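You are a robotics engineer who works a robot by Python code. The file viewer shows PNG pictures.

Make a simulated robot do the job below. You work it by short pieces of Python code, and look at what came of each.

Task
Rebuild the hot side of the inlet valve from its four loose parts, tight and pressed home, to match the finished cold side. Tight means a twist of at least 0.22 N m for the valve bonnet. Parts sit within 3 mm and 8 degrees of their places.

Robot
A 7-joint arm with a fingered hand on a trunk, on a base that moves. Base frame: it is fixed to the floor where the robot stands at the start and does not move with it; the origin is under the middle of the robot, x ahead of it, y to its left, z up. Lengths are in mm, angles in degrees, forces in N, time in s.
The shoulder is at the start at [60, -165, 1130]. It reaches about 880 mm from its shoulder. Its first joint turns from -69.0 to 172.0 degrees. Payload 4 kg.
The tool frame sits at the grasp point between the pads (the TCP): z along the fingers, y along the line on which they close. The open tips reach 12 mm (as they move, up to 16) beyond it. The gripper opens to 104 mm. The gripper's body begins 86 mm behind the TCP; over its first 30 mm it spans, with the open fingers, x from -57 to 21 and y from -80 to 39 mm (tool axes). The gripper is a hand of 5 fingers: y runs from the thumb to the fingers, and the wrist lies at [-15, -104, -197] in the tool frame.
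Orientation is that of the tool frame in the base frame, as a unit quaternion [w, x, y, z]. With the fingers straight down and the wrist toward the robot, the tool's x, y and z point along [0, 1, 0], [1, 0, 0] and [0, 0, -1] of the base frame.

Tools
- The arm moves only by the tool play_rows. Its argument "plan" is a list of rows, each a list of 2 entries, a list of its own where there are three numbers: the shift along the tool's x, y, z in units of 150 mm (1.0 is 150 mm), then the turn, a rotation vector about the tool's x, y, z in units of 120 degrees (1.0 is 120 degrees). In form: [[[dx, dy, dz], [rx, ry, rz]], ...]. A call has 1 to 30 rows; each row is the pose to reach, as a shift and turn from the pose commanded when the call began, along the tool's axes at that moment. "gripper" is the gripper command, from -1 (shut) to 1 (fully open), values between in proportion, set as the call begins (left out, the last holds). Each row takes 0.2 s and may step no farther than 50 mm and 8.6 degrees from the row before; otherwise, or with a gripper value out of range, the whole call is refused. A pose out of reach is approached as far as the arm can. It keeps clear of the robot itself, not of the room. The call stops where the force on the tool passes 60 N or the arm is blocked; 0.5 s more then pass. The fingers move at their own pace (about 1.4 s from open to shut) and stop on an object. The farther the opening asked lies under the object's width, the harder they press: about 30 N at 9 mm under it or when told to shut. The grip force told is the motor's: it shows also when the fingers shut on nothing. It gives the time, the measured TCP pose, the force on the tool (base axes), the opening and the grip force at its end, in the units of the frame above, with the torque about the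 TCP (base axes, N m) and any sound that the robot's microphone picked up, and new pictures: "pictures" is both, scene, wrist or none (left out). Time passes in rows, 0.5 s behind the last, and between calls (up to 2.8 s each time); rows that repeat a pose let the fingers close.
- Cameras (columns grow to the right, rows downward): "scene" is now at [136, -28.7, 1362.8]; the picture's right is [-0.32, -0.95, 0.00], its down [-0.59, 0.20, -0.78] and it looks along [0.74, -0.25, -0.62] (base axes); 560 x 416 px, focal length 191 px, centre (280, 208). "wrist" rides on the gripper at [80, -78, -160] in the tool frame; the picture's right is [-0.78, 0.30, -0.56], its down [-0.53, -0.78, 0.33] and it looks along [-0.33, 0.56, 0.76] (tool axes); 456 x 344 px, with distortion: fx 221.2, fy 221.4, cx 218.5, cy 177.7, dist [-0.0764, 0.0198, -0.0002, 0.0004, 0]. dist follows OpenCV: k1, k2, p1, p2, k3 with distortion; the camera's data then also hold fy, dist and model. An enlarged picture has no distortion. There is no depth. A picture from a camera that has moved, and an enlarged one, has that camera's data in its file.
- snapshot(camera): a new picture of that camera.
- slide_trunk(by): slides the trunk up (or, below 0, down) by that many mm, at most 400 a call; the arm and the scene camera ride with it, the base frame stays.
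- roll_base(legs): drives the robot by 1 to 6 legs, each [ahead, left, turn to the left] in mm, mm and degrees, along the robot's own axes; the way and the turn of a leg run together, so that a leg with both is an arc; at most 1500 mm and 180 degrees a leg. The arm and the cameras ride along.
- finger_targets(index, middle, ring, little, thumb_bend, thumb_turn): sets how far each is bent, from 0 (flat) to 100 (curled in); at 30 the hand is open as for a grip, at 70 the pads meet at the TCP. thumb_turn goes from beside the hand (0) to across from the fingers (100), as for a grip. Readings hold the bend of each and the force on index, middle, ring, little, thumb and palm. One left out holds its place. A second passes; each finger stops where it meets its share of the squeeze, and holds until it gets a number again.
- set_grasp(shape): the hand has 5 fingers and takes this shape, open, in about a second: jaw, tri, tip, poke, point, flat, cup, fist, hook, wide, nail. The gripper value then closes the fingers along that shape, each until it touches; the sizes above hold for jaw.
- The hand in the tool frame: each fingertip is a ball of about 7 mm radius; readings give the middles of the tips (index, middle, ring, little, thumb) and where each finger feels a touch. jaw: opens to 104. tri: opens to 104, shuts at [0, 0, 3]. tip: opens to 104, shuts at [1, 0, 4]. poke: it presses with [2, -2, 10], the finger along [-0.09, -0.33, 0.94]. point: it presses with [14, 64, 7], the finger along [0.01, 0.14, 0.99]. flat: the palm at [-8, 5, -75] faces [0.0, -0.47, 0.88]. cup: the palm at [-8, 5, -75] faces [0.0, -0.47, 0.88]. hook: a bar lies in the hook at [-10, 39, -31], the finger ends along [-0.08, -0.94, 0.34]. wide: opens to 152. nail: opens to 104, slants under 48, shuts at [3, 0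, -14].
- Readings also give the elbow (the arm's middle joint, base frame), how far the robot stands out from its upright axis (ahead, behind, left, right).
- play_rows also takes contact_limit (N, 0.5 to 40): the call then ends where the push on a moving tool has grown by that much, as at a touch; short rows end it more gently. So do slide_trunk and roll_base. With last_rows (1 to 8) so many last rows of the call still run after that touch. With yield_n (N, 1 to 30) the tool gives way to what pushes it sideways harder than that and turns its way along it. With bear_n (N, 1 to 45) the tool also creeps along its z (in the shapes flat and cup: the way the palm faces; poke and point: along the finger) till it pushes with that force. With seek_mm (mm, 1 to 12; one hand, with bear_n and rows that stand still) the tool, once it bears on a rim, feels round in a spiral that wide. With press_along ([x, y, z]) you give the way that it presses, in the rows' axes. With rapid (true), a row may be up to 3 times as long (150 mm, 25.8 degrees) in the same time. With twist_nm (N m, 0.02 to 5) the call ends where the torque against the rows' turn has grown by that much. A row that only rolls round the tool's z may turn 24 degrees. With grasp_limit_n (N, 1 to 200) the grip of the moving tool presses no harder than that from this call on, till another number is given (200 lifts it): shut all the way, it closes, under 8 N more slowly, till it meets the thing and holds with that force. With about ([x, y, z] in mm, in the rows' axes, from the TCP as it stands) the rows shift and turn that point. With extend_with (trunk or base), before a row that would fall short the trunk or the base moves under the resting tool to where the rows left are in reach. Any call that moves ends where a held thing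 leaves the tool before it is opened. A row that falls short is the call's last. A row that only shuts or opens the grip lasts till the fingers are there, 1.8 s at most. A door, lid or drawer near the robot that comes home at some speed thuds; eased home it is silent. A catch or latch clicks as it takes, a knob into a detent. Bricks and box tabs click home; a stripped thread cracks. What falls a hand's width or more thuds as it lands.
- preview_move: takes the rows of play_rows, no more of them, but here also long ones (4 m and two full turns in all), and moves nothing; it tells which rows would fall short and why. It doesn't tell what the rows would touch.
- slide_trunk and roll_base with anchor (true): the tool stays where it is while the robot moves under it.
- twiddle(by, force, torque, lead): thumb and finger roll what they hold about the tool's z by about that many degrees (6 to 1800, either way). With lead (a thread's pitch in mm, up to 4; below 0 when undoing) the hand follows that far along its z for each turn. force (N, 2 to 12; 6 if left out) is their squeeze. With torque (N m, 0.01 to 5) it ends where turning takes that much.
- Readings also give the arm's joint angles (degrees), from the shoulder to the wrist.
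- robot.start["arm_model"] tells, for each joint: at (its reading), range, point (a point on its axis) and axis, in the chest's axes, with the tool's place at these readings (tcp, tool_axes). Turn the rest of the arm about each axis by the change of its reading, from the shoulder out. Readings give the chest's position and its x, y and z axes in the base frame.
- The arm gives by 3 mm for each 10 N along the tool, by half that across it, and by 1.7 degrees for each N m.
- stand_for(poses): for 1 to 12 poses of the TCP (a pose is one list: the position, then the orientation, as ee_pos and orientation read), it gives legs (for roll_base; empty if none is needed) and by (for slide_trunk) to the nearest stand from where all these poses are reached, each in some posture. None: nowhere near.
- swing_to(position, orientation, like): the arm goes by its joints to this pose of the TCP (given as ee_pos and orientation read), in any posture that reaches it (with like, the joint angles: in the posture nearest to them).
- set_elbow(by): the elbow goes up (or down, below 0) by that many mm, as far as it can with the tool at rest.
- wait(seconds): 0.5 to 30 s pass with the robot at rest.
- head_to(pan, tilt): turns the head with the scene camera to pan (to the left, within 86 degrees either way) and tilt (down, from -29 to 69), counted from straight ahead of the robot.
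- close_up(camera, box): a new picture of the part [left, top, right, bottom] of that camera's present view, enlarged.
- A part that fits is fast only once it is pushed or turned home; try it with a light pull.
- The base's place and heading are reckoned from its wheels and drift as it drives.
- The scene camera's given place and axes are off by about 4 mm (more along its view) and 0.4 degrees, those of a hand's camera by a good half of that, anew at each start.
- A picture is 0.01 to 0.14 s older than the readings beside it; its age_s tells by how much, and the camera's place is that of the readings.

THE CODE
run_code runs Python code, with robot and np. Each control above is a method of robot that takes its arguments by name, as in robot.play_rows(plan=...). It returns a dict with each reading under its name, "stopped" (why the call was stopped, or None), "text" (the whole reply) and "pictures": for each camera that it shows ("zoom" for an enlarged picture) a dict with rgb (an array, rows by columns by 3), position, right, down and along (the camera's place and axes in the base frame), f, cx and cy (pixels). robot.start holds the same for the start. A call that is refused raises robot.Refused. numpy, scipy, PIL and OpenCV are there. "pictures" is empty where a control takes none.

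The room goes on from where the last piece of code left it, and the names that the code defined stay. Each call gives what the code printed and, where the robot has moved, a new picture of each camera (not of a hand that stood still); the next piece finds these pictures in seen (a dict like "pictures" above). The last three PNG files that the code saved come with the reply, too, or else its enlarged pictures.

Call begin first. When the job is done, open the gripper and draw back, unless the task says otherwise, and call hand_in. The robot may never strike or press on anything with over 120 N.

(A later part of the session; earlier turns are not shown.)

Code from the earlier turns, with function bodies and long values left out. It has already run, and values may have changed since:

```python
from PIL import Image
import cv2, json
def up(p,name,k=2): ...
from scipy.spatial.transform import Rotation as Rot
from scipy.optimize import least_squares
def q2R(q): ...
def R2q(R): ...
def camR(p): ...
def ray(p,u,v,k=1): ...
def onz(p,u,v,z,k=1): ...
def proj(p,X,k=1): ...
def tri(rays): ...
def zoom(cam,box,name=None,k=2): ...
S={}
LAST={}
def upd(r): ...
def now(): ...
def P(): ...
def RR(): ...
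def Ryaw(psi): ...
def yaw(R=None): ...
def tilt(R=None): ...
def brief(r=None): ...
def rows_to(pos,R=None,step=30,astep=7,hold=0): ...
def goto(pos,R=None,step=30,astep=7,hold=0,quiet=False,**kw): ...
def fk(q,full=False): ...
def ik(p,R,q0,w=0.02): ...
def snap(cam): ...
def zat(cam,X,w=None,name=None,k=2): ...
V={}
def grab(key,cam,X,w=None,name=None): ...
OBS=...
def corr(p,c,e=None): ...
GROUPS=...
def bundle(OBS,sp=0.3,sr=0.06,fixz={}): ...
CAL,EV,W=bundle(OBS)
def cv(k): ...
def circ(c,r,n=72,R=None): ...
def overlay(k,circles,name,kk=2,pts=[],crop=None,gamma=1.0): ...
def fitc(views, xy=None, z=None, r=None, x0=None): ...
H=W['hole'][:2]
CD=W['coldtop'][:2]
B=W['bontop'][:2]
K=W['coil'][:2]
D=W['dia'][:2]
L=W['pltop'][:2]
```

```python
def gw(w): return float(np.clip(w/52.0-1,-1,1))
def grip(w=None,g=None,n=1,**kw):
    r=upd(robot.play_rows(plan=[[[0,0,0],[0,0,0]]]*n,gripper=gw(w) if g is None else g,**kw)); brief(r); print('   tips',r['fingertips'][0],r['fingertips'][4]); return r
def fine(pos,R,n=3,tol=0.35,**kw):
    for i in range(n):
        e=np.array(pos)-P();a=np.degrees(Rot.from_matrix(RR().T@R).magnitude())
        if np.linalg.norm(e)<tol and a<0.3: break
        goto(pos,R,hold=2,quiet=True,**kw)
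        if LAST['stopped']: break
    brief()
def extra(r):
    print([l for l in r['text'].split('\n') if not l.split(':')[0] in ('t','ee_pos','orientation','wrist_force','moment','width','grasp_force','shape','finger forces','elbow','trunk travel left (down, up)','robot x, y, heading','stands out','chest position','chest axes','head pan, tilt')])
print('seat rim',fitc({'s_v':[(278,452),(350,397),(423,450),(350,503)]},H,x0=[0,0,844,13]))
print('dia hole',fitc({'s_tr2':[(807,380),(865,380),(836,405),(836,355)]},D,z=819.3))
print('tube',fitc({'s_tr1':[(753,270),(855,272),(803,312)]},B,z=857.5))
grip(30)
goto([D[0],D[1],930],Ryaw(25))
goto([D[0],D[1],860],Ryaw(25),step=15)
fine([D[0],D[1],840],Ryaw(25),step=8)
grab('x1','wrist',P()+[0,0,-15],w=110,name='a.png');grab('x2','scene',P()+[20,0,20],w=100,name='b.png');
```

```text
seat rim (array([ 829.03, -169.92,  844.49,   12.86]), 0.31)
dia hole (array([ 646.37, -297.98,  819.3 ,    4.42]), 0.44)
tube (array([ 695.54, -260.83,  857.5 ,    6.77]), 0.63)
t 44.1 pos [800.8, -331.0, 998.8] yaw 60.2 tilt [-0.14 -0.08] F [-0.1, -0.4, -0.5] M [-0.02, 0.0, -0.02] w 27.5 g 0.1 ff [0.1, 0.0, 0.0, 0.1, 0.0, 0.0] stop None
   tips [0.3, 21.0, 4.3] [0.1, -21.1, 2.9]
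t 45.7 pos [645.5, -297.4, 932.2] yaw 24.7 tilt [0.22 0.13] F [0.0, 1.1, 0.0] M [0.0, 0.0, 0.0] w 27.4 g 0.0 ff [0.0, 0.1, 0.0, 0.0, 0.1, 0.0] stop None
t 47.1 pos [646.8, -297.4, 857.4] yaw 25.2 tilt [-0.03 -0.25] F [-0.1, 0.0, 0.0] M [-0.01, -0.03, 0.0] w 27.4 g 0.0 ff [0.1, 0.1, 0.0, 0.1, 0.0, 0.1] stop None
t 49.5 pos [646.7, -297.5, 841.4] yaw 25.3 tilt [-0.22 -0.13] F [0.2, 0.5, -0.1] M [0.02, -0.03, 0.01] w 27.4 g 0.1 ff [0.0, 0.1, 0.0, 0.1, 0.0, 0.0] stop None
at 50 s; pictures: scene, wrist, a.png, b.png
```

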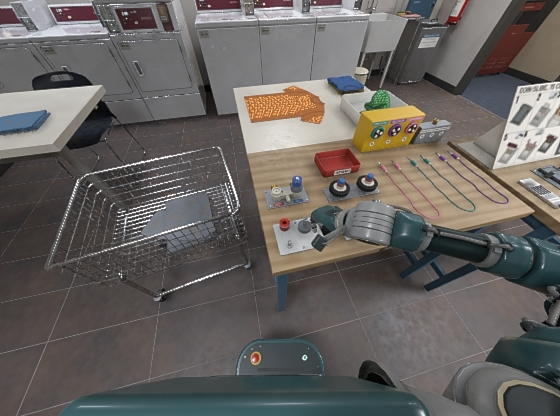

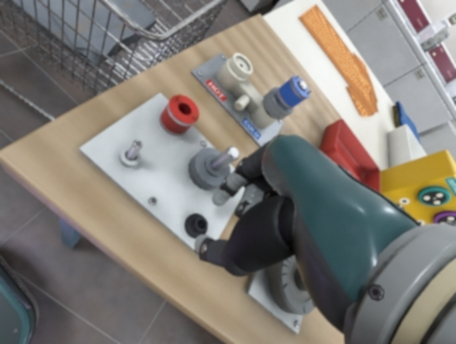

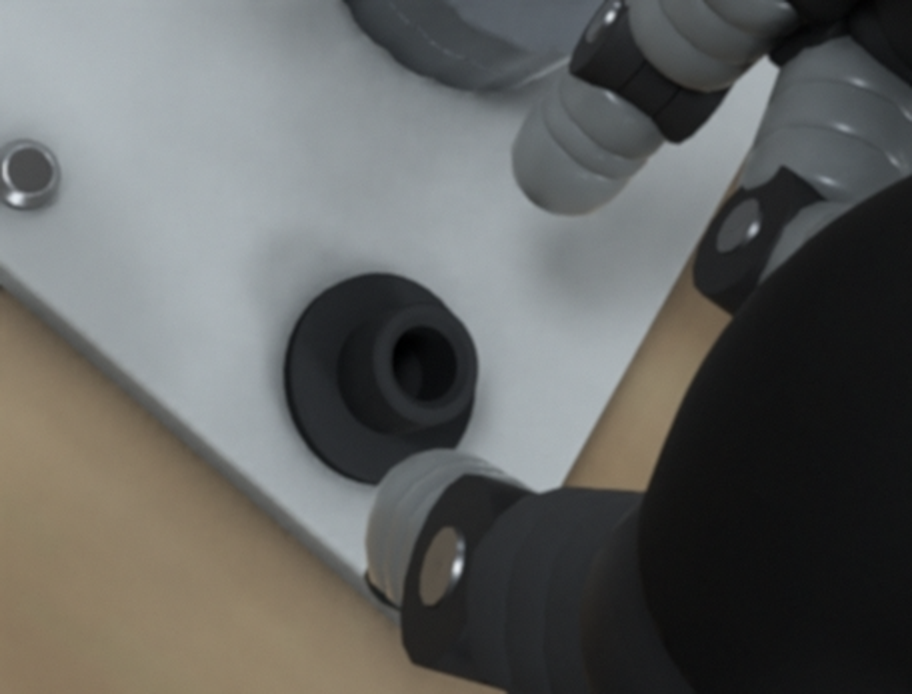

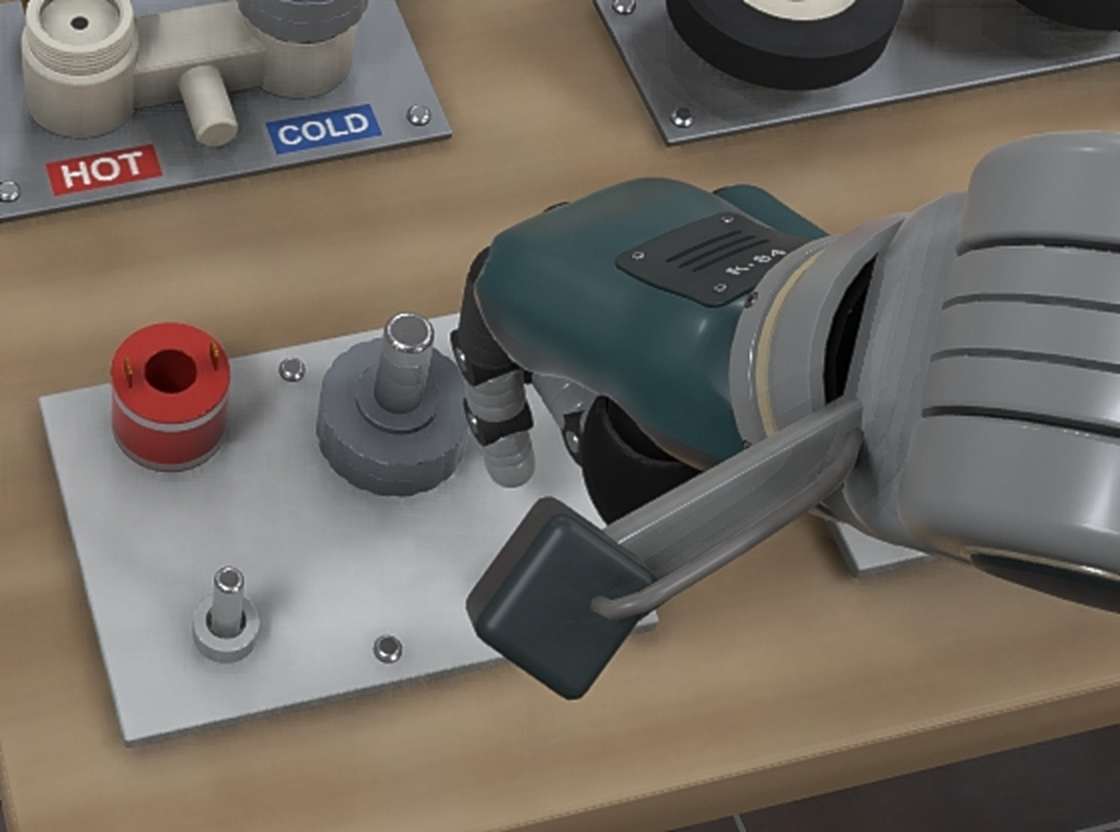

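```python
def tipsW(r=None):
    r=r or LAST; return np.array(r['ee_pos'])+np.array(r['fingertips'])@q2R(r['orientation']).T
def ball_ov(k,im,cs,rs,kk=2):
    p=cv(k)
    for c,r in zip(cs,rs):
        d=np.array(c)-p['position'];d/=np.linalg.norm(d);a=np.cross(d,[0,0,1.]);a/=np.linalg.norm(a);b=np.cross(d,a)
        for u,v in proj(p,circ(c,r,40,np.stack([a,b,d],1)),kk): cv2.circle(im,(int(round(u*16)),int(round(v*16))),14,(255,255,0),-1,cv2.LINE_AA,4)
    return im
im=overlay('x1',[([*D,819.3],6.65),([*D,819.3],4.4),([*D,809.7],12.5),([*D,807],12.5)],None,gamma=0.7)
T=tipsW();im=ball_ov('x1',im,[T[0],T[4]],[7,8]);Image.fromarray(im).save('a.png')
r=goto([D[0],D[1],812],Ryaw(25),step=1.2,contact_limit=2.5);extra(r)
print(tipsW()[[0,4]])
r=now();brief();extra(r)
grab('x3','wrist',P()+[0,0,0],w=110,name='b.png');
```

```text
t 54.5 pos [646.8, -297.2, 818.6] yaw 24.7 tilt [0.16 0.03] F [-0.2, -0.6, 1.0] M [-0.05, -0.02, -0.05] w 28.6 g 0.1 ff [1.3, 0.0, 0.1, 0.0, 0.1, 0.0] stop stopped in row 23: the force on the tool changed by as much as was asked; the commanded pose now lies on the row's line, as far along as the tool got
['bend: [58.0, 93.0, 95.0, 96.0, 59.0, 100.0]', 'fingertips: [[0.2, 21.7, 4.5], [-8.9, -3.5, -47.5], [-25.1, -7.3, -55.2], [-35.9, -8.9, -61.6], [-0.1, -23.0, 2.3]]', 'touch: [[2.4, 24.6, 12.0], -, -, -, -]', 'joint angles: [60.2, 65.9, -82.8, 136.0, 37.1, -60.8, 55.0]', "joints allow a turn about the tool's z of: [110.0, -230.0]", "stopped in row 23: the force on the tool changed by as much as was asked; the commanded pose now lies on the row's line, as far along as the tool got"]
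[[ 666.44 -287.93  814.16]
 [ 625.96 -306.92  816.24]]
t 55.0 pos [646.7, -297.2, 818.5] yaw 24.7 tilt [0.16 0.03] F [-0.2, -0.3, 1.0] M [-0.01, -0.04, 0.02] w 29.9 g 0.1 ff [0.9, 0.0, 0.0, 0.0, 0.1, 0.0] stop None
['mean force: [-0.2, -0.04, 1.12]', 'bend: [58.0, 93.0, 95.0, 96.0, 59.0, 100.0]', 'fingertips: [[0.2, 21.7, 4.5], [-8.9, -3.5, -47.5], [-25.1, -7.3, -55.2], [-35.9, -8.9, -61.6], [-0.1, -23.0, 2.3]]', 'touch: [[2.0, 24.1, 12.4], -, -, -, -]', 'joint angles: [60.2, 65.8, -82.8, 136.0, 37.1, -60.8, 55.0]']
at 55 s; pictures: scene, wrist, a.png, b.png
```

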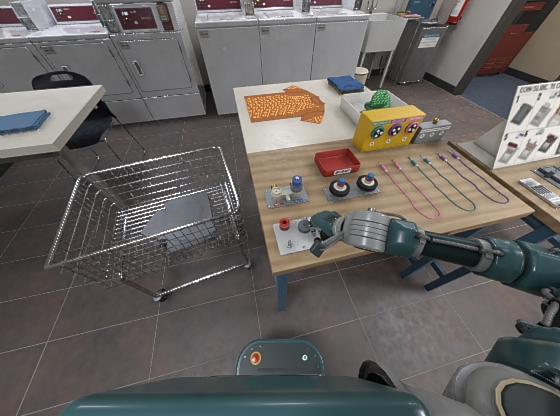

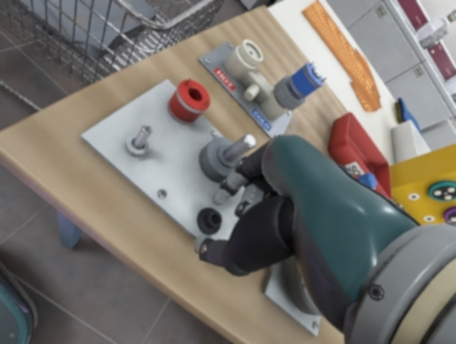

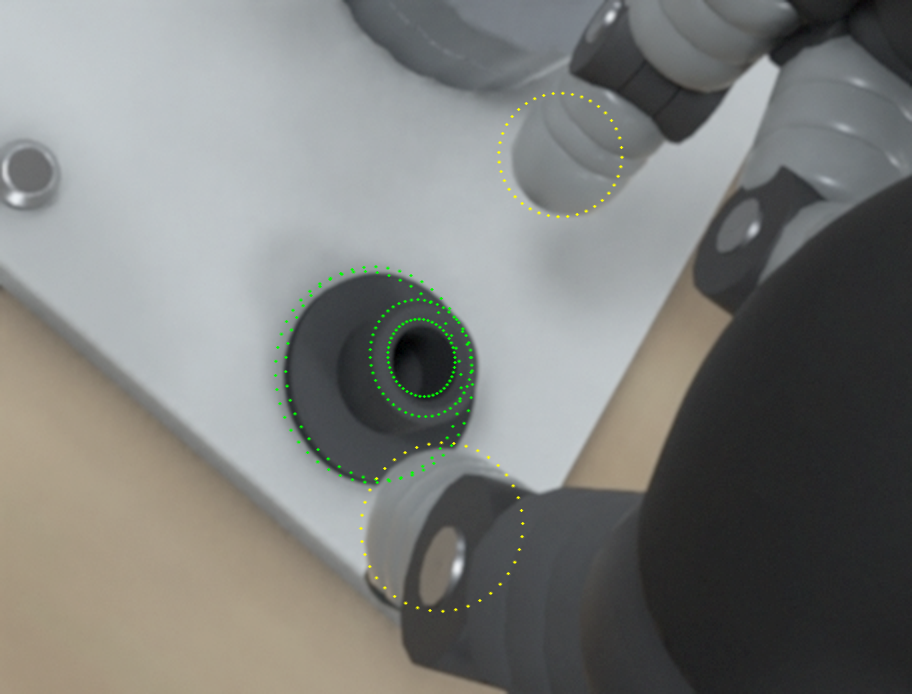

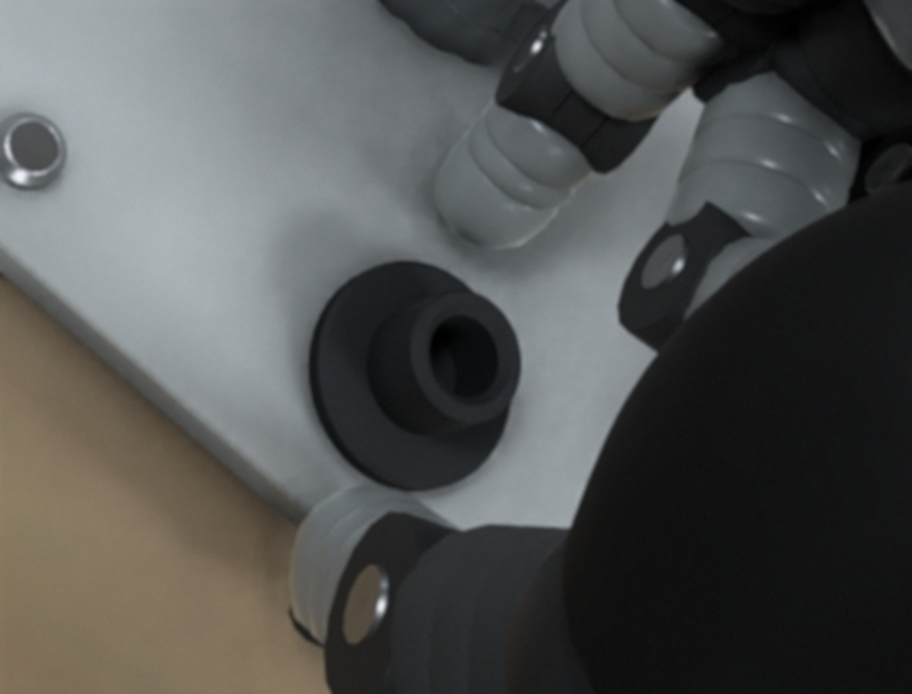

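```python
print(onz(cv('x3'),464,358,819.3,2),onz(cv('x1'),424,364,819.3,2))
print(fitc({'x3':[(310,370),(405,261),(420,490),(340,450),(340,290)]},z=808.3,x0=[*D,808,12.5]))
D2=onz(cv('x3'),464,358,819.3,2)[:2]
R=Ryaw(25)
goto([*(D2),821.0],R,step=1,hold=2)
for i in range(2): now();brief()
```

```text
[ 646.37 -299.29  819.3 ] [ 646.11 -298.79  819.3 ]
(array([ 646.84, -299.2 ,  808.3 ,   12.55]), 0.14)
t 56.3 pos [645.3, -300.2, 819.6] yaw 25.3 tilt [ 0.25 -0.03] F [0.3, 0.8, -0.2] M [-0.03, 0.02, 0.01] w 30.0 g 0.1 ff [0.0, 0.0, 0.1, 0.0, 0.0, 0.1] stop None
t 56.8 pos [645.3, -300.1, 819.6] yaw 25.3 tilt [ 0.25 -0.03] F [-0.1, 0.4, -0.5] M [-0.02, 0.02, 0.01] w 30.0 g 0.0 ff [0.0, 0.1, 0.0, 0.0, 0.1, 0.0] stop None
t 57.3 pos [645.2, -300.0, 819.6] yaw 25.3 tilt [ 0.25 -0.03] F [-0.6, -0.7, -0.2] M [0.01, -0.01, 0.03] w 30.0 g 0.0 ff [0.0, 0.0, 0.0, 0.0, 0.0, 0.0] stop None
at 57 s; pictures: scene, wrist
```

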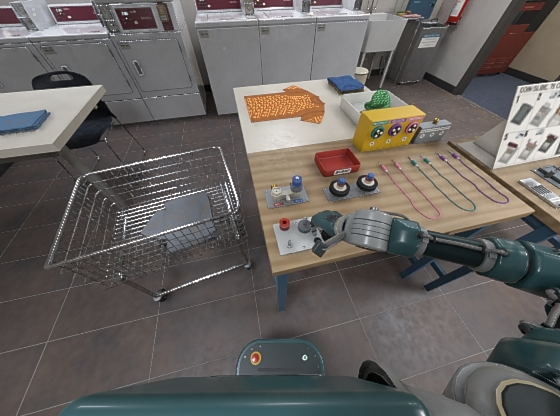

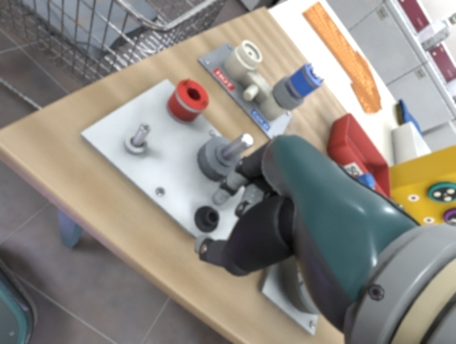

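```python
from scipy.ndimage import map_coordinates, gaussian_filter
def edges(k,c,r,R=None,span=1.5,sign=0,arc=None,n=72,chan=None,sig=0.8):
    p=cv(k);g=p['rgb'].astype(float);g=g.mean(2) if chan is None else g@np.array(chan,float);g=gaussian_filter(g,sig)
    ts=np.linspace(-span,span,41);out=[]
    for a in np.linspace(0,360,n,endpoint=False):
        if arc is not None and not any(((a-l)%360)<=((h-l)%360) for l,h in arc): continue
        d=np.array([np.cos(np.radians(a)),np.sin(np.radians(a)),0]);d=d if R is None else R@d
        uv=proj(p,np.array(c)+np.outer(r+ts,d))
        if (uv<1).any() or (uv[:,0]>g.shape[1]-2).any() or (uv[:,1]>g.shape[0]-2).any(): continue
        v=map_coordinates(g,[uv[:,1],uv[:,0]],order=1);dv=np.gradient(v);s=np.abs(dv) if sign==0 else sign*dv
        i=int(np.argmax(s[1:-1]))+1
        if s[i]>0.25 and 1<i<39:
            w=np.clip(s[max(0,i-4):i+5]-0.6*s[i],0,None);j=(w*np.arange(max(0,i-4),min(41,i+5))).sum()/w.sum()
            out.append([np.interp(j,np.arange(41),uv[:,0]),np.interp(j,np.arange(41),uv[:,1])])
    return np.array(out)
def refine(k,c,r,free_r=True,free_z=False,spans=(2,1,0.8),**kw):
    c=np.array(c,float);p=cv(k)
    for sp in spans:
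        E=edges(k,c,r,span=sp,**kw)
        def f(x):
            z=x[3] if free_z else c[2]
            Q=np.array([onz(p,u,v,z) for u,v in E])
            return np.linalg.norm(Q[:,:2]-x[:2],axis=1)-(x[2] if free_r else r)
        s=least_squares(f,[c[0],c[1],r,c[2]],loss='cauchy',f_scale=0.15)
        c[:2]=s.x[:2]
        if free_r:r=s.x[2]
        if free_z:c[2]=s.x[3]
    return c,round(r,2),len(E),round(float(np.median(np.abs(s.fun))),2)
def intool(k,X): return V[k]['Rt'].T@(np.array(X)-V[k]['tcp'])
grab('x4','wrist',P(),w=110)
for k in ['t1','t2','x1','x3','x4']:
    c,r,n,e=refine(k,[646.5,-298.8,808.3],12.5,sign=1);print(k,c,r,n,e,intool(k,c))
overlay('x4',[(c,r),([*c[:2],819.3],6.6)],'a.png',gamma=0.7);
```

```text
t1 [ 646.35 -298.07  808.3 ] 12.46 67 0.08 [ 31.71 -92.6  117.44]
t2 [ 646.34 -297.86  808.3 ] 12.39 72 0.06 [ 73.86 -83.55 117.34]
x1 [ 646.64 -298.92  808.3 ] 12.78 62 0.12 [-1.25 -0.51 33.1 ]
x3 [ 646.94 -299.26  808.3 ] 12.87 62 0.17 [-1.96 -0.67 10.2 ]
x4 [ 646.41 -299.26  808.3 ] 12.86 64 0.15 [ 0.18  1.36 11.3 ]
at 57 s; pictures: a.png
```

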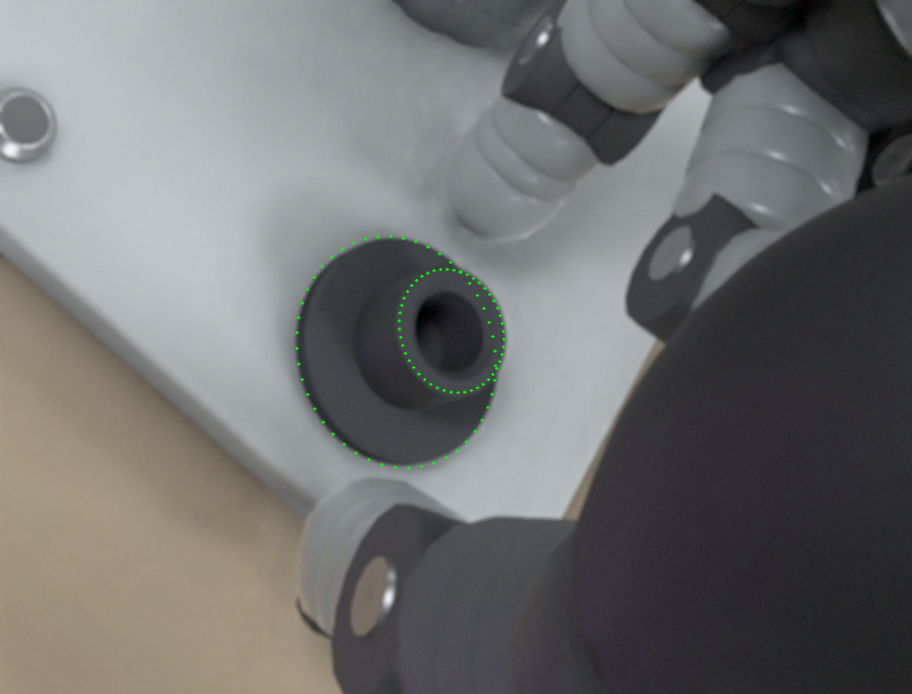

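```python
def rel(d=(0,0,0),rv=(0,0,0),n=1,hold=2,quiet=False,**kw):
    # d, rv in tool axes (mm, deg)
    d=np.array(d,float);rv=np.array(rv,float)
    rows=[[(d*i/n/150).tolist(),(rv*i/n/120).tolist()] for i in range(1,n+1)]
    r=upd(robot.play_rows(plan=rows+[rows[-1]]*hold,**kw))
    if not quiet: brief(r)
    return r
rel([0.3,1.4,-1.4])
r=grip(18);
grab('x5','wrist',P(),w=110,name='a.png')
c,r_,n,e=refine('x5',[646.5,-298.8,808.3],12.5,sign=1);print(c,r_,n,e,intool('x5',c))
```

```text
t 58.0 pos [647.3, -298.1, 822.0] yaw 25.3 tilt [ 0.25 -0.03] F [0.3, -1.0, -0.6] M [-0.01, -0.01, 0.0] w 30.0 g 0.0 ff [0.1, 0.0, 0.1, 0.1, 0.2, 0.0] stop None
t 59.1 pos [647.3, -298.1, 822.0] yaw 25.3 tilt [ 0.25 -0.03] F [0.1, -0.6, 0.3] M [0.04, 0.02, 0.0] w 17.8 g 6.8 ff [6.4, 0.0, 0.0, 0.1, 6.4, 0.0] stop None
   tips [0.7, 12.1, 2.8] [-0.1, -11.2, 1.0]
[ 646.69 -298.81  808.3 ] 12.99 51 0.13 [-0.35 -0.9  13.7 ]
at 59 s; pictures: scene, wrist, a.png
```

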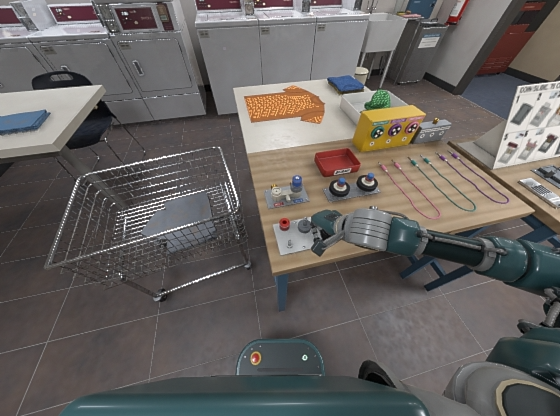

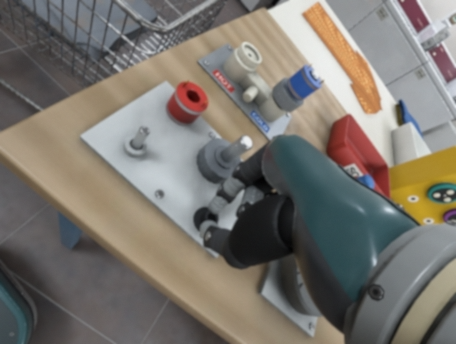

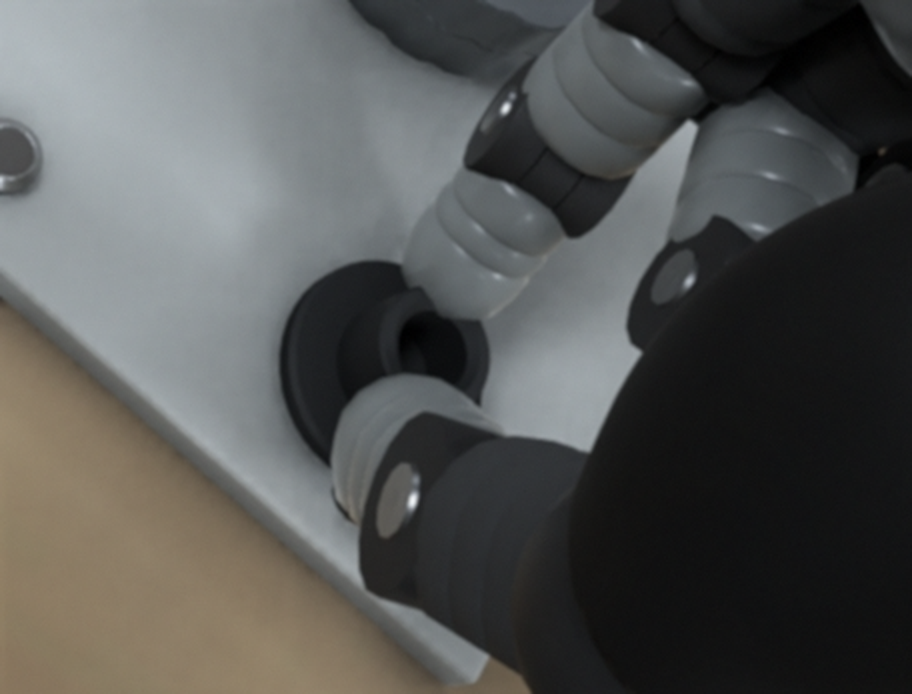

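```python
extra(r)
r=grip(26,grasp_limit_n=7)
rel([0,0,1.8])
r=grip(g=-1,grasp_limit_n=7);extra(r)
r=now();brief();extra(r)
grab('x6','wrist',P(),w=110,name='a.png');
```

```text
['mean force: [-0.06, 0.08, 0.04]', 'bend: [67.0, 95.0, 97.0, 98.0, 64.0, 100.0]', 'fingertips: [[0.7, 12.1, 2.8], [-8.8, -4.3, -50.8], [-25.1, -7.6, -59.2], [-36.8, -7.3, -64.5], [-0.1, -11.2, 1.0]]', 'touch: [[1.3, 7.3, 3.3], -, -, -, [0.8, -6.9, 2.8]]', 'joint angles: [60.7, 66.3, -82.5, 136.1, 38.4, -60.5, 54.0]', "joints allow a turn about the tool's z of: [110.0, -230.0]"]
t 60.6 pos [647.3, -298.2, 822.0] yaw 25.3 tilt [ 0.25 -0.03] F [-0.6, -0.8, 0.3] M [-0.02, 0.01, -0.03] w 25.1 g 0.1 ff [0.0, 0.1, 0.0, 0.0, 0.0, 0.1] stop None
   tips [0.5, 19.3, 4.8] [-0.1, -20.1, 3.2]
t 61.4 pos [646.9, -297.8, 821.1] yaw 25.3 tilt [ 0.25 -0.03] F [-0.6, 0.9, 0.4] M [0.01, -0.01, -0.02] w 26.3 g 0.0 ff [0.0, 0.0, 0.0, 0.0, 0.0, 0.0] stop None
t 62.9 pos [646.8, -297.9, 821.1] yaw 25.3 tilt [ 0.25 -0.03] F [0.0, 0.3, -0.2] M [0.02, 0.0, 0.0] w 9.4 g 7.2 ff [6.1, 0.0, 0.0, 0.1, 6.0, 0.1] stop None
   tips [1.2, 10.0, 4.2] [0.4, -13.9, 2.7]
['mean force: [0.06, 0.15, 0.14]', 'bend: [67.0, 96.0, 98.0, 99.0, 66.0, 100.0]', 'fingertips: [[1.2, 10.0, 4.2], [-7.1, -3.3, -50.8], [-25.3, -6.7, -60.5], [-35.6, -7.9, -66.1], [0.4, -13.9, 2.7]]', 'touch: [[0.6, 5.4, 4.0], -, -, -, [0.0, -8.5, 2.8]]', 'joint angles: [60.5, 66.2, -82.6, 136.0, 38.1, -60.4, 54.0]', "joints allow a turn about the tool's z of: [110.0, -230.0]"]
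t 63.4 pos [646.8, -297.9, 821.2] yaw 25.3 tilt [ 0.25 -0.03] F [-0.7, 0.6, 0.5] M [0.0, -0.01, -0.03] w 9.5 g 6.9 ff [6.5, 0.0, 0.0, 0.1, 6.6, 0.0] stop None
['mean force: [0.31, 0.1, 0.05]', 'bend: [67.0, 99.0, 100.0, 100.0, 65.0, 100.0]', 'fingertips: [[1.2, 10.0, 4.2], [-8.0, -2.9, -54.7], [-23.8, -6.4, -64.5], [-36.4, -7.4, -69.2], [-0.4, -12.5, 3.7]]', 'touch: [[1.5, 4.3, 3.6], -, -, -, [0.9, -7.2, 2.5]]', 'joint angles: [60.5, 66.2, -82.6, 136.0, 38.1, -60.4, 54.0]']
at 63 s; pictures: scene, wrist, a.png
```

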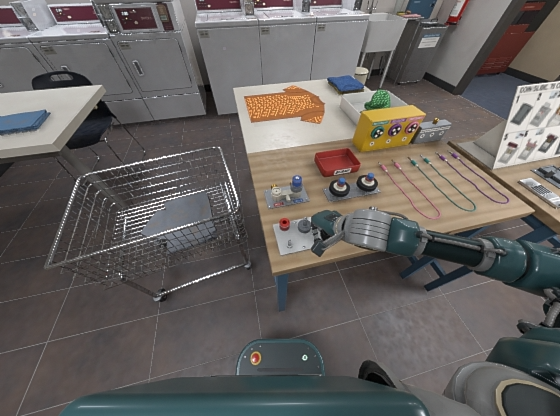

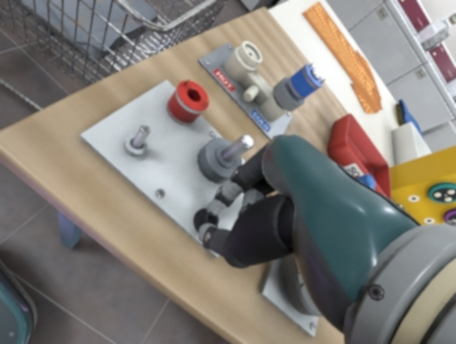

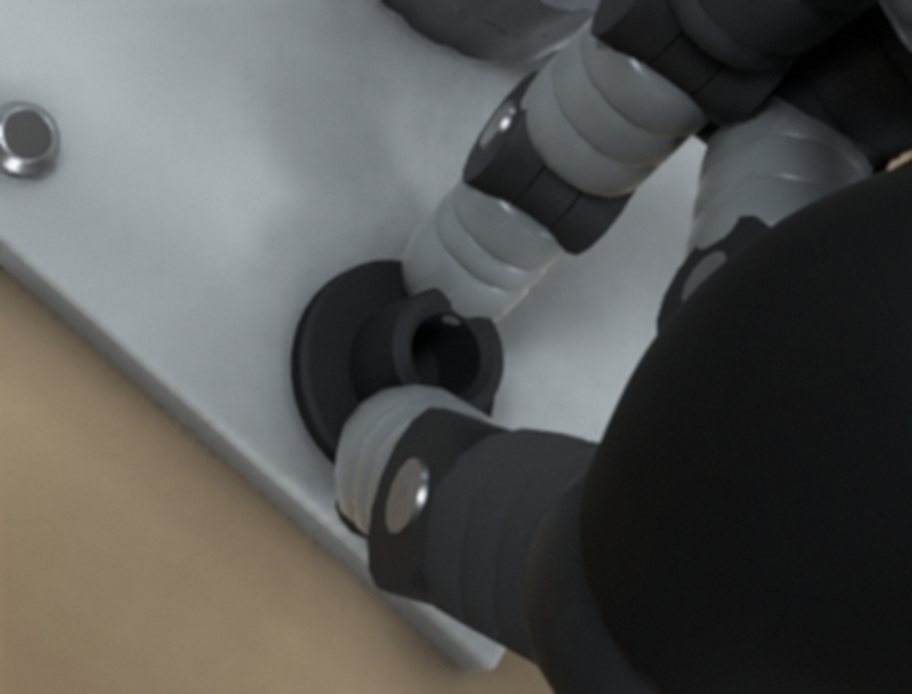

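```python
rel([0,0,-24],n=4,hold=1)
grab('x7','wrist',P(),w=110,name='a.png')
rel([0,0,-75],n=6,hold=1)
r=goto([700,-290,925],Ryaw(75),hold=2);extra(r)
grab('x8','wrist',P(),w=80,name='b.png');grab('x9','scene',P(),w=56,name='c.png');
```

```text
t 64.6 pos [645.9, -298.2, 844.5] yaw 25.3 tilt [ 0.25 -0.03] F [-0.1, -0.6, -0.6] M [0.01, -0.03, 0.0] w 9.9 g 7.1 ff [5.4, 0.1, 0.0, 0.1, 5.5, 0.0] stop None
t 66.3 pos [646.3, -296.6, 920.0] yaw 25.3 tilt [0. 0.] F [0.0, -0.8, 0.1] M [0.01, -0.02, -0.01] w 9.8 g 7.3 ff [6.3, 0.1, 0.1, 0.0, 5.5, 0.0] stop None
t 68.4 pos [699.4, -292.5, 923.9] yaw 74.7 tilt [0.02 0.11] F [0.0, 0.1, -0.8] M [0.0, 0.01, -0.03] w 9.6 g 6.6 ff [6.0, 0.1, 0.0, 0.0, 5.2, 0.0] stop None
['mean force: [0.15, 0.01, 0.18]', 'bend: [69.0, 100.0, 100.0, 100.0, 65.0, 100.0]', 'fingertips: [[1.6, 8.4, 3.8], [-8.7, -2.4, -59.0], [-25.4, -3.4, -65.6], [-36.8, -4.4, -69.7], [1.0, -11.9, 2.0]]', 'touch: [[2.5, 7.1, 4.3], -, -, -, [0.8, -5.8, 1.9]]', 'joint angles: [72.3, 60.8, -70.5, 113.9, 99.0, -63.1, -26.1]', "joints allow a turn about the tool's z of: [170.0, -160.0]"]
at 68 s; pictures: scene, wrist, a.png, b.png, c.png
```

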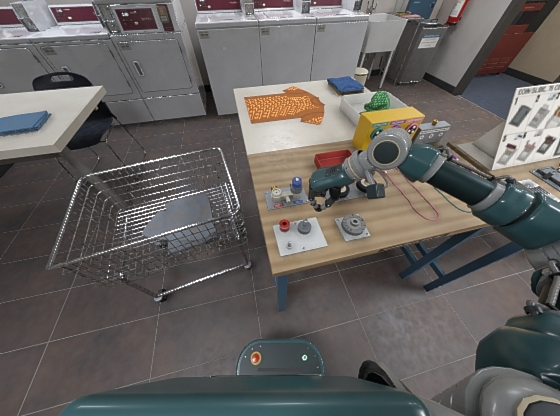

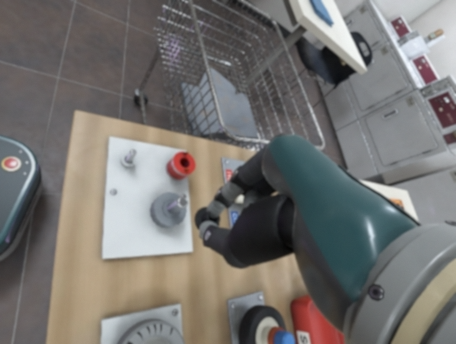

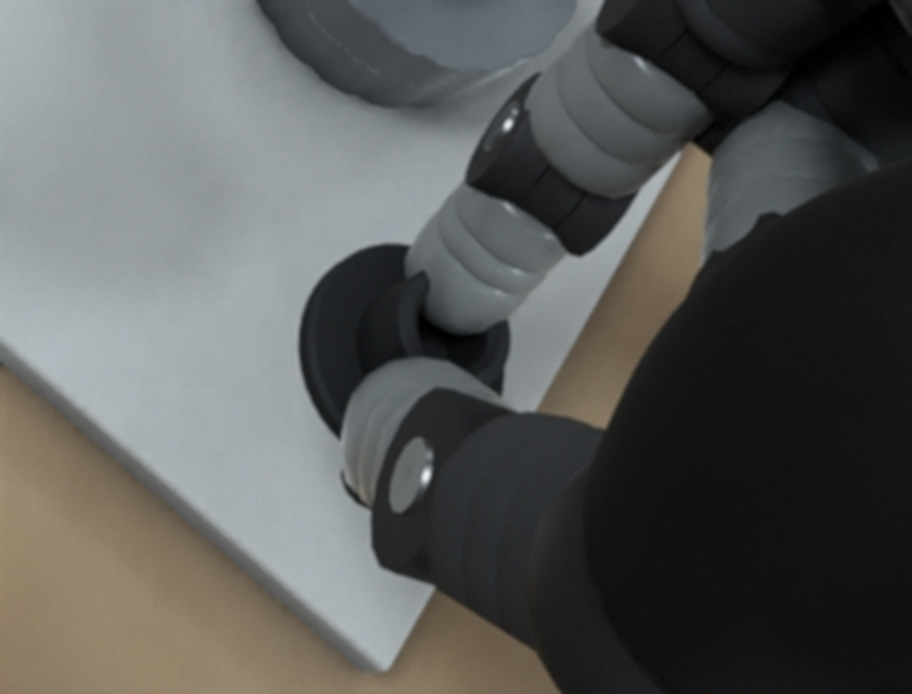

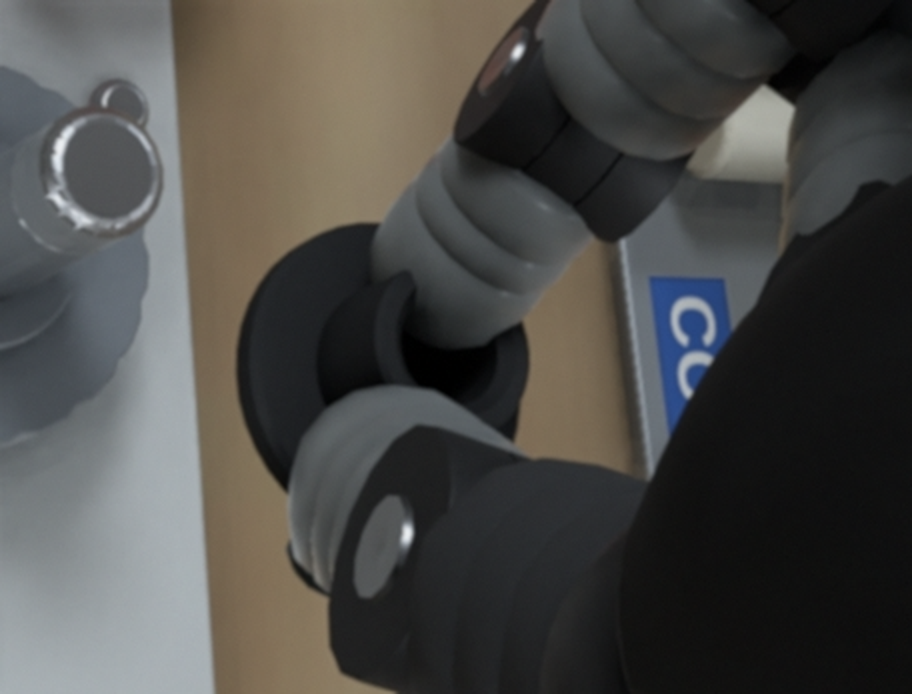

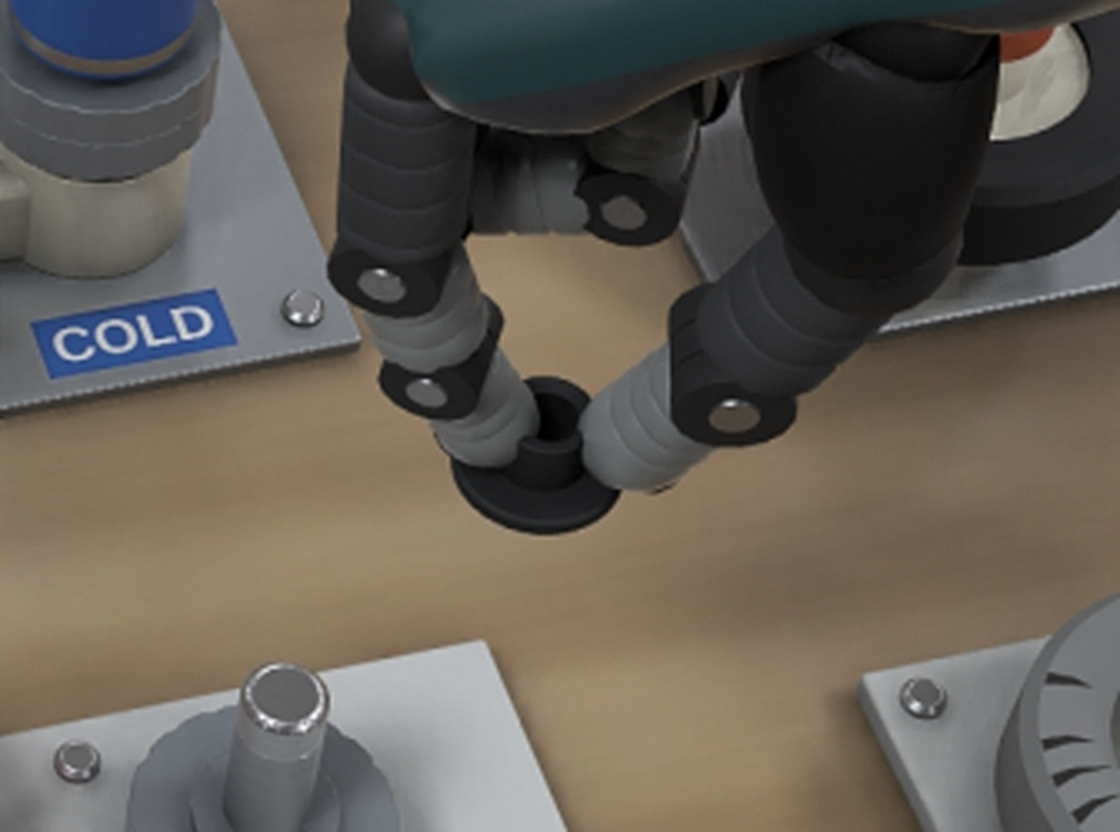

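```python
def axR(a,b): return Rot.from_rotvec(np.radians([a,b,0])).as_matrix()
def fitpose(items,c0,tiltprior=20):
    # items: (key, h, r, pixels); returns base centre, rotation
    def f(x):
        R=axR(*x[3:]);res=[]
        for k,h,r,px in items:
            uv=proj(cv(k),circ(x[:3]+R[:,2]*h,r,720,R),2);p=cv(k)
            sc=np.linalg.norm(x[:3]-p['position'])/p['f']/2
            cen=proj(p,x[:3]+R[:,2]*h,2)[0]
            for q in px:
                d=np.linalg.norm(uv-q,axis=1);i=np.argmin(d);t=uv[(i+1)%720]-uv[i-1];n=np.array([t[1],-t[0]]);n/=np.linalg.norm(n)
                res.append((np.array(q)-uv[i])@n*sc/0.2)
        return np.r_[res,x[3:]/tiltprior]
    s=least_squares(f,np.r_[c0,0,0],diff_step=None,x_scale=1.0,method='lm')
    R=axR(*s.x[3:]);print('rms mm',(np.sqrt(np.mean(s.fun[:-2]**2))*0.2).round(2),'c',s.x[:3],'axis tilt deg (x,y)',np.degrees(R[:2,2]))
    return s.x[:3],R
c,Rd=fitpose([('x8',0.3,12.5,[(238,365),(255,285),(250,430),(285,490)]),('x8',2.7,12.5,[(370,223)]),('x8',12.3,6.65,[(375,340),(385,300),(410,272),(528,365),(522,325)]),
 ('x9',0.3,12.5,[(470,505),(545,534),(600,515)]),('x9',12.3,6.65,[(548,377),(575,385),(548,448),(522,441)])],P()+[0,0,-13])
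print(intool('x8',c),np.degrees(RR().T@Rd[:,2]))
def ovpose(k,c,R,rings,name,kk=2,gamma=0.7,extra_c=[]):
    p=cv(k);im=overlay(k,extra_c,None,kk,gamma=gamma)
    for h,r in rings:
        for u,v in proj(p,circ(c+R[:,2]*h,r,48,R),kk): cv2.circle(im,(int(round(u*16)),int(round(v*16))),14,(255,255,0),-1,cv2.LINE_AA,4)
    Image.fromarray(im).save(name)
ovpose('x8',c,Rd,[(0.3,12.5),(12.3,6.65)],'a.png');ovpose('x9',c,Rd,[(0.3,12.5),(12.3,6.65)],'b.png')
```

```text
rms mm 0.16 c [ 700.45 -292.8   911.03] axis tilt deg (x,y) [-1.01  1.19]
[-1.1  -0.04 12.86] [  1.31   1.   -57.27]
at 68 s; pictures: a.png, b.png
```

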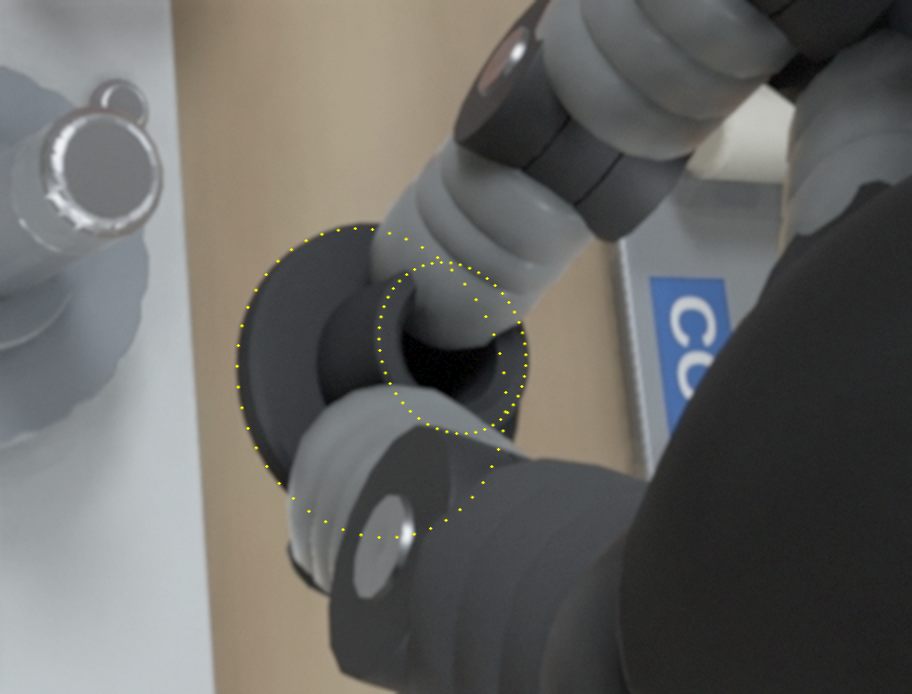

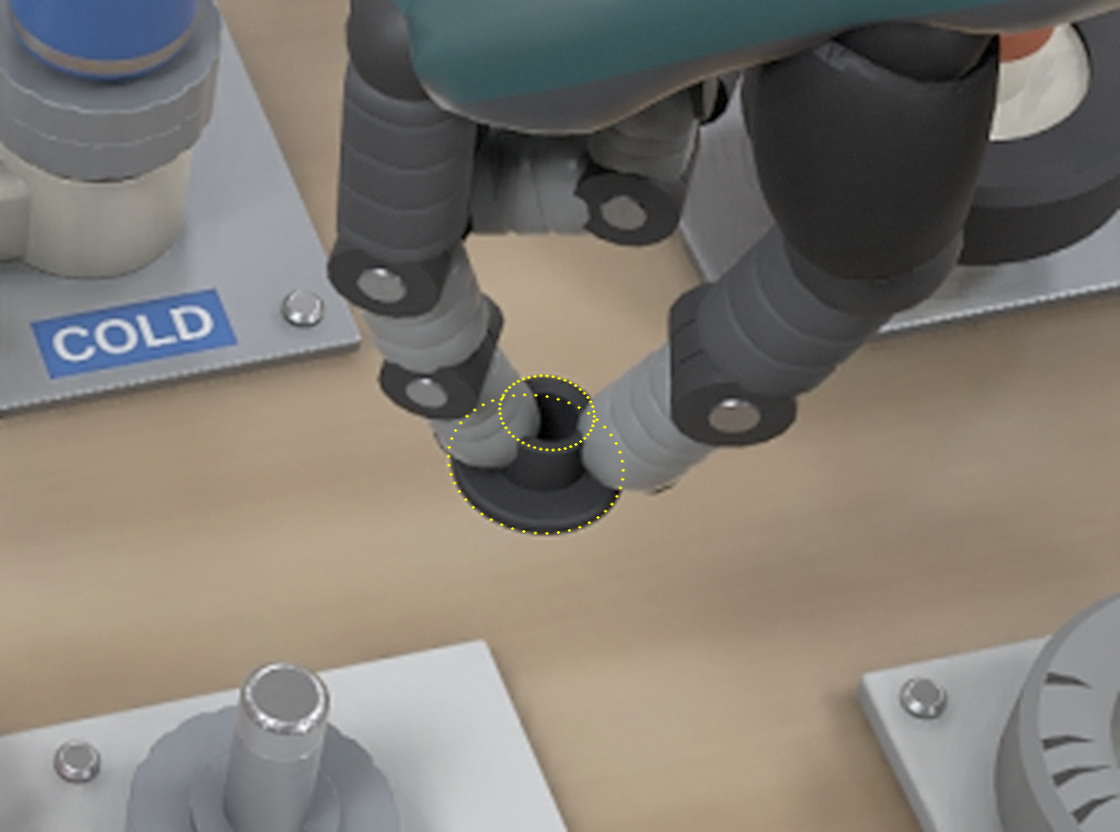

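```python
off=intool('x8',c);R=Ryaw(62)
goto([*(H-(R@off)[:2]),925],R,step=20,hold=2)
goto([*(H-(R@off)[:2]),864],R,step=10,hold=3)
now();brief()
grab('y1','wrist',P()+[0,0,-12],w=80,name='a.png');grab('y2','scene',P()+[0,0,-12],w=48,name='b.png');
grab('y3','scene',P()+[0,-30,10],w=110,name='c.png');
```

```text
t 70.8 pos [828.4, -168.8, 926.2] yaw 62.1 tilt [ 0.19 -0.17] F [-0.2, 0.5, 0.5] M [-0.03, 0.01, -0.01] w 9.6 g 6.7 ff [5.8, 0.1, 0.0, 0.1, 5.3, 0.1] stop None
t 72.8 pos [828.6, -168.7, 863.2] yaw 62.1 tilt [ 0.33 -0.08] F [0.1, -0.5, 0.4] M [0.02, 0.0, -0.03] w 9.6 g 6.9 ff [5.7, 0.0, 0.0, 0.0, 5.3, 0.0] stop None
t 73.3 pos [828.7, -168.8, 863.4] yaw 62.1 tilt [ 0.33 -0.08] F [0.5, 0.2, -0.8] M [0.03, -0.03, -0.06] w 9.6 g 6.8 ff [5.8, 0.1, 0.0, 0.1, 5.2, 0.0] stop None
at 73 s; pictures: scene, wrist, a.png, b.png, c.png
```

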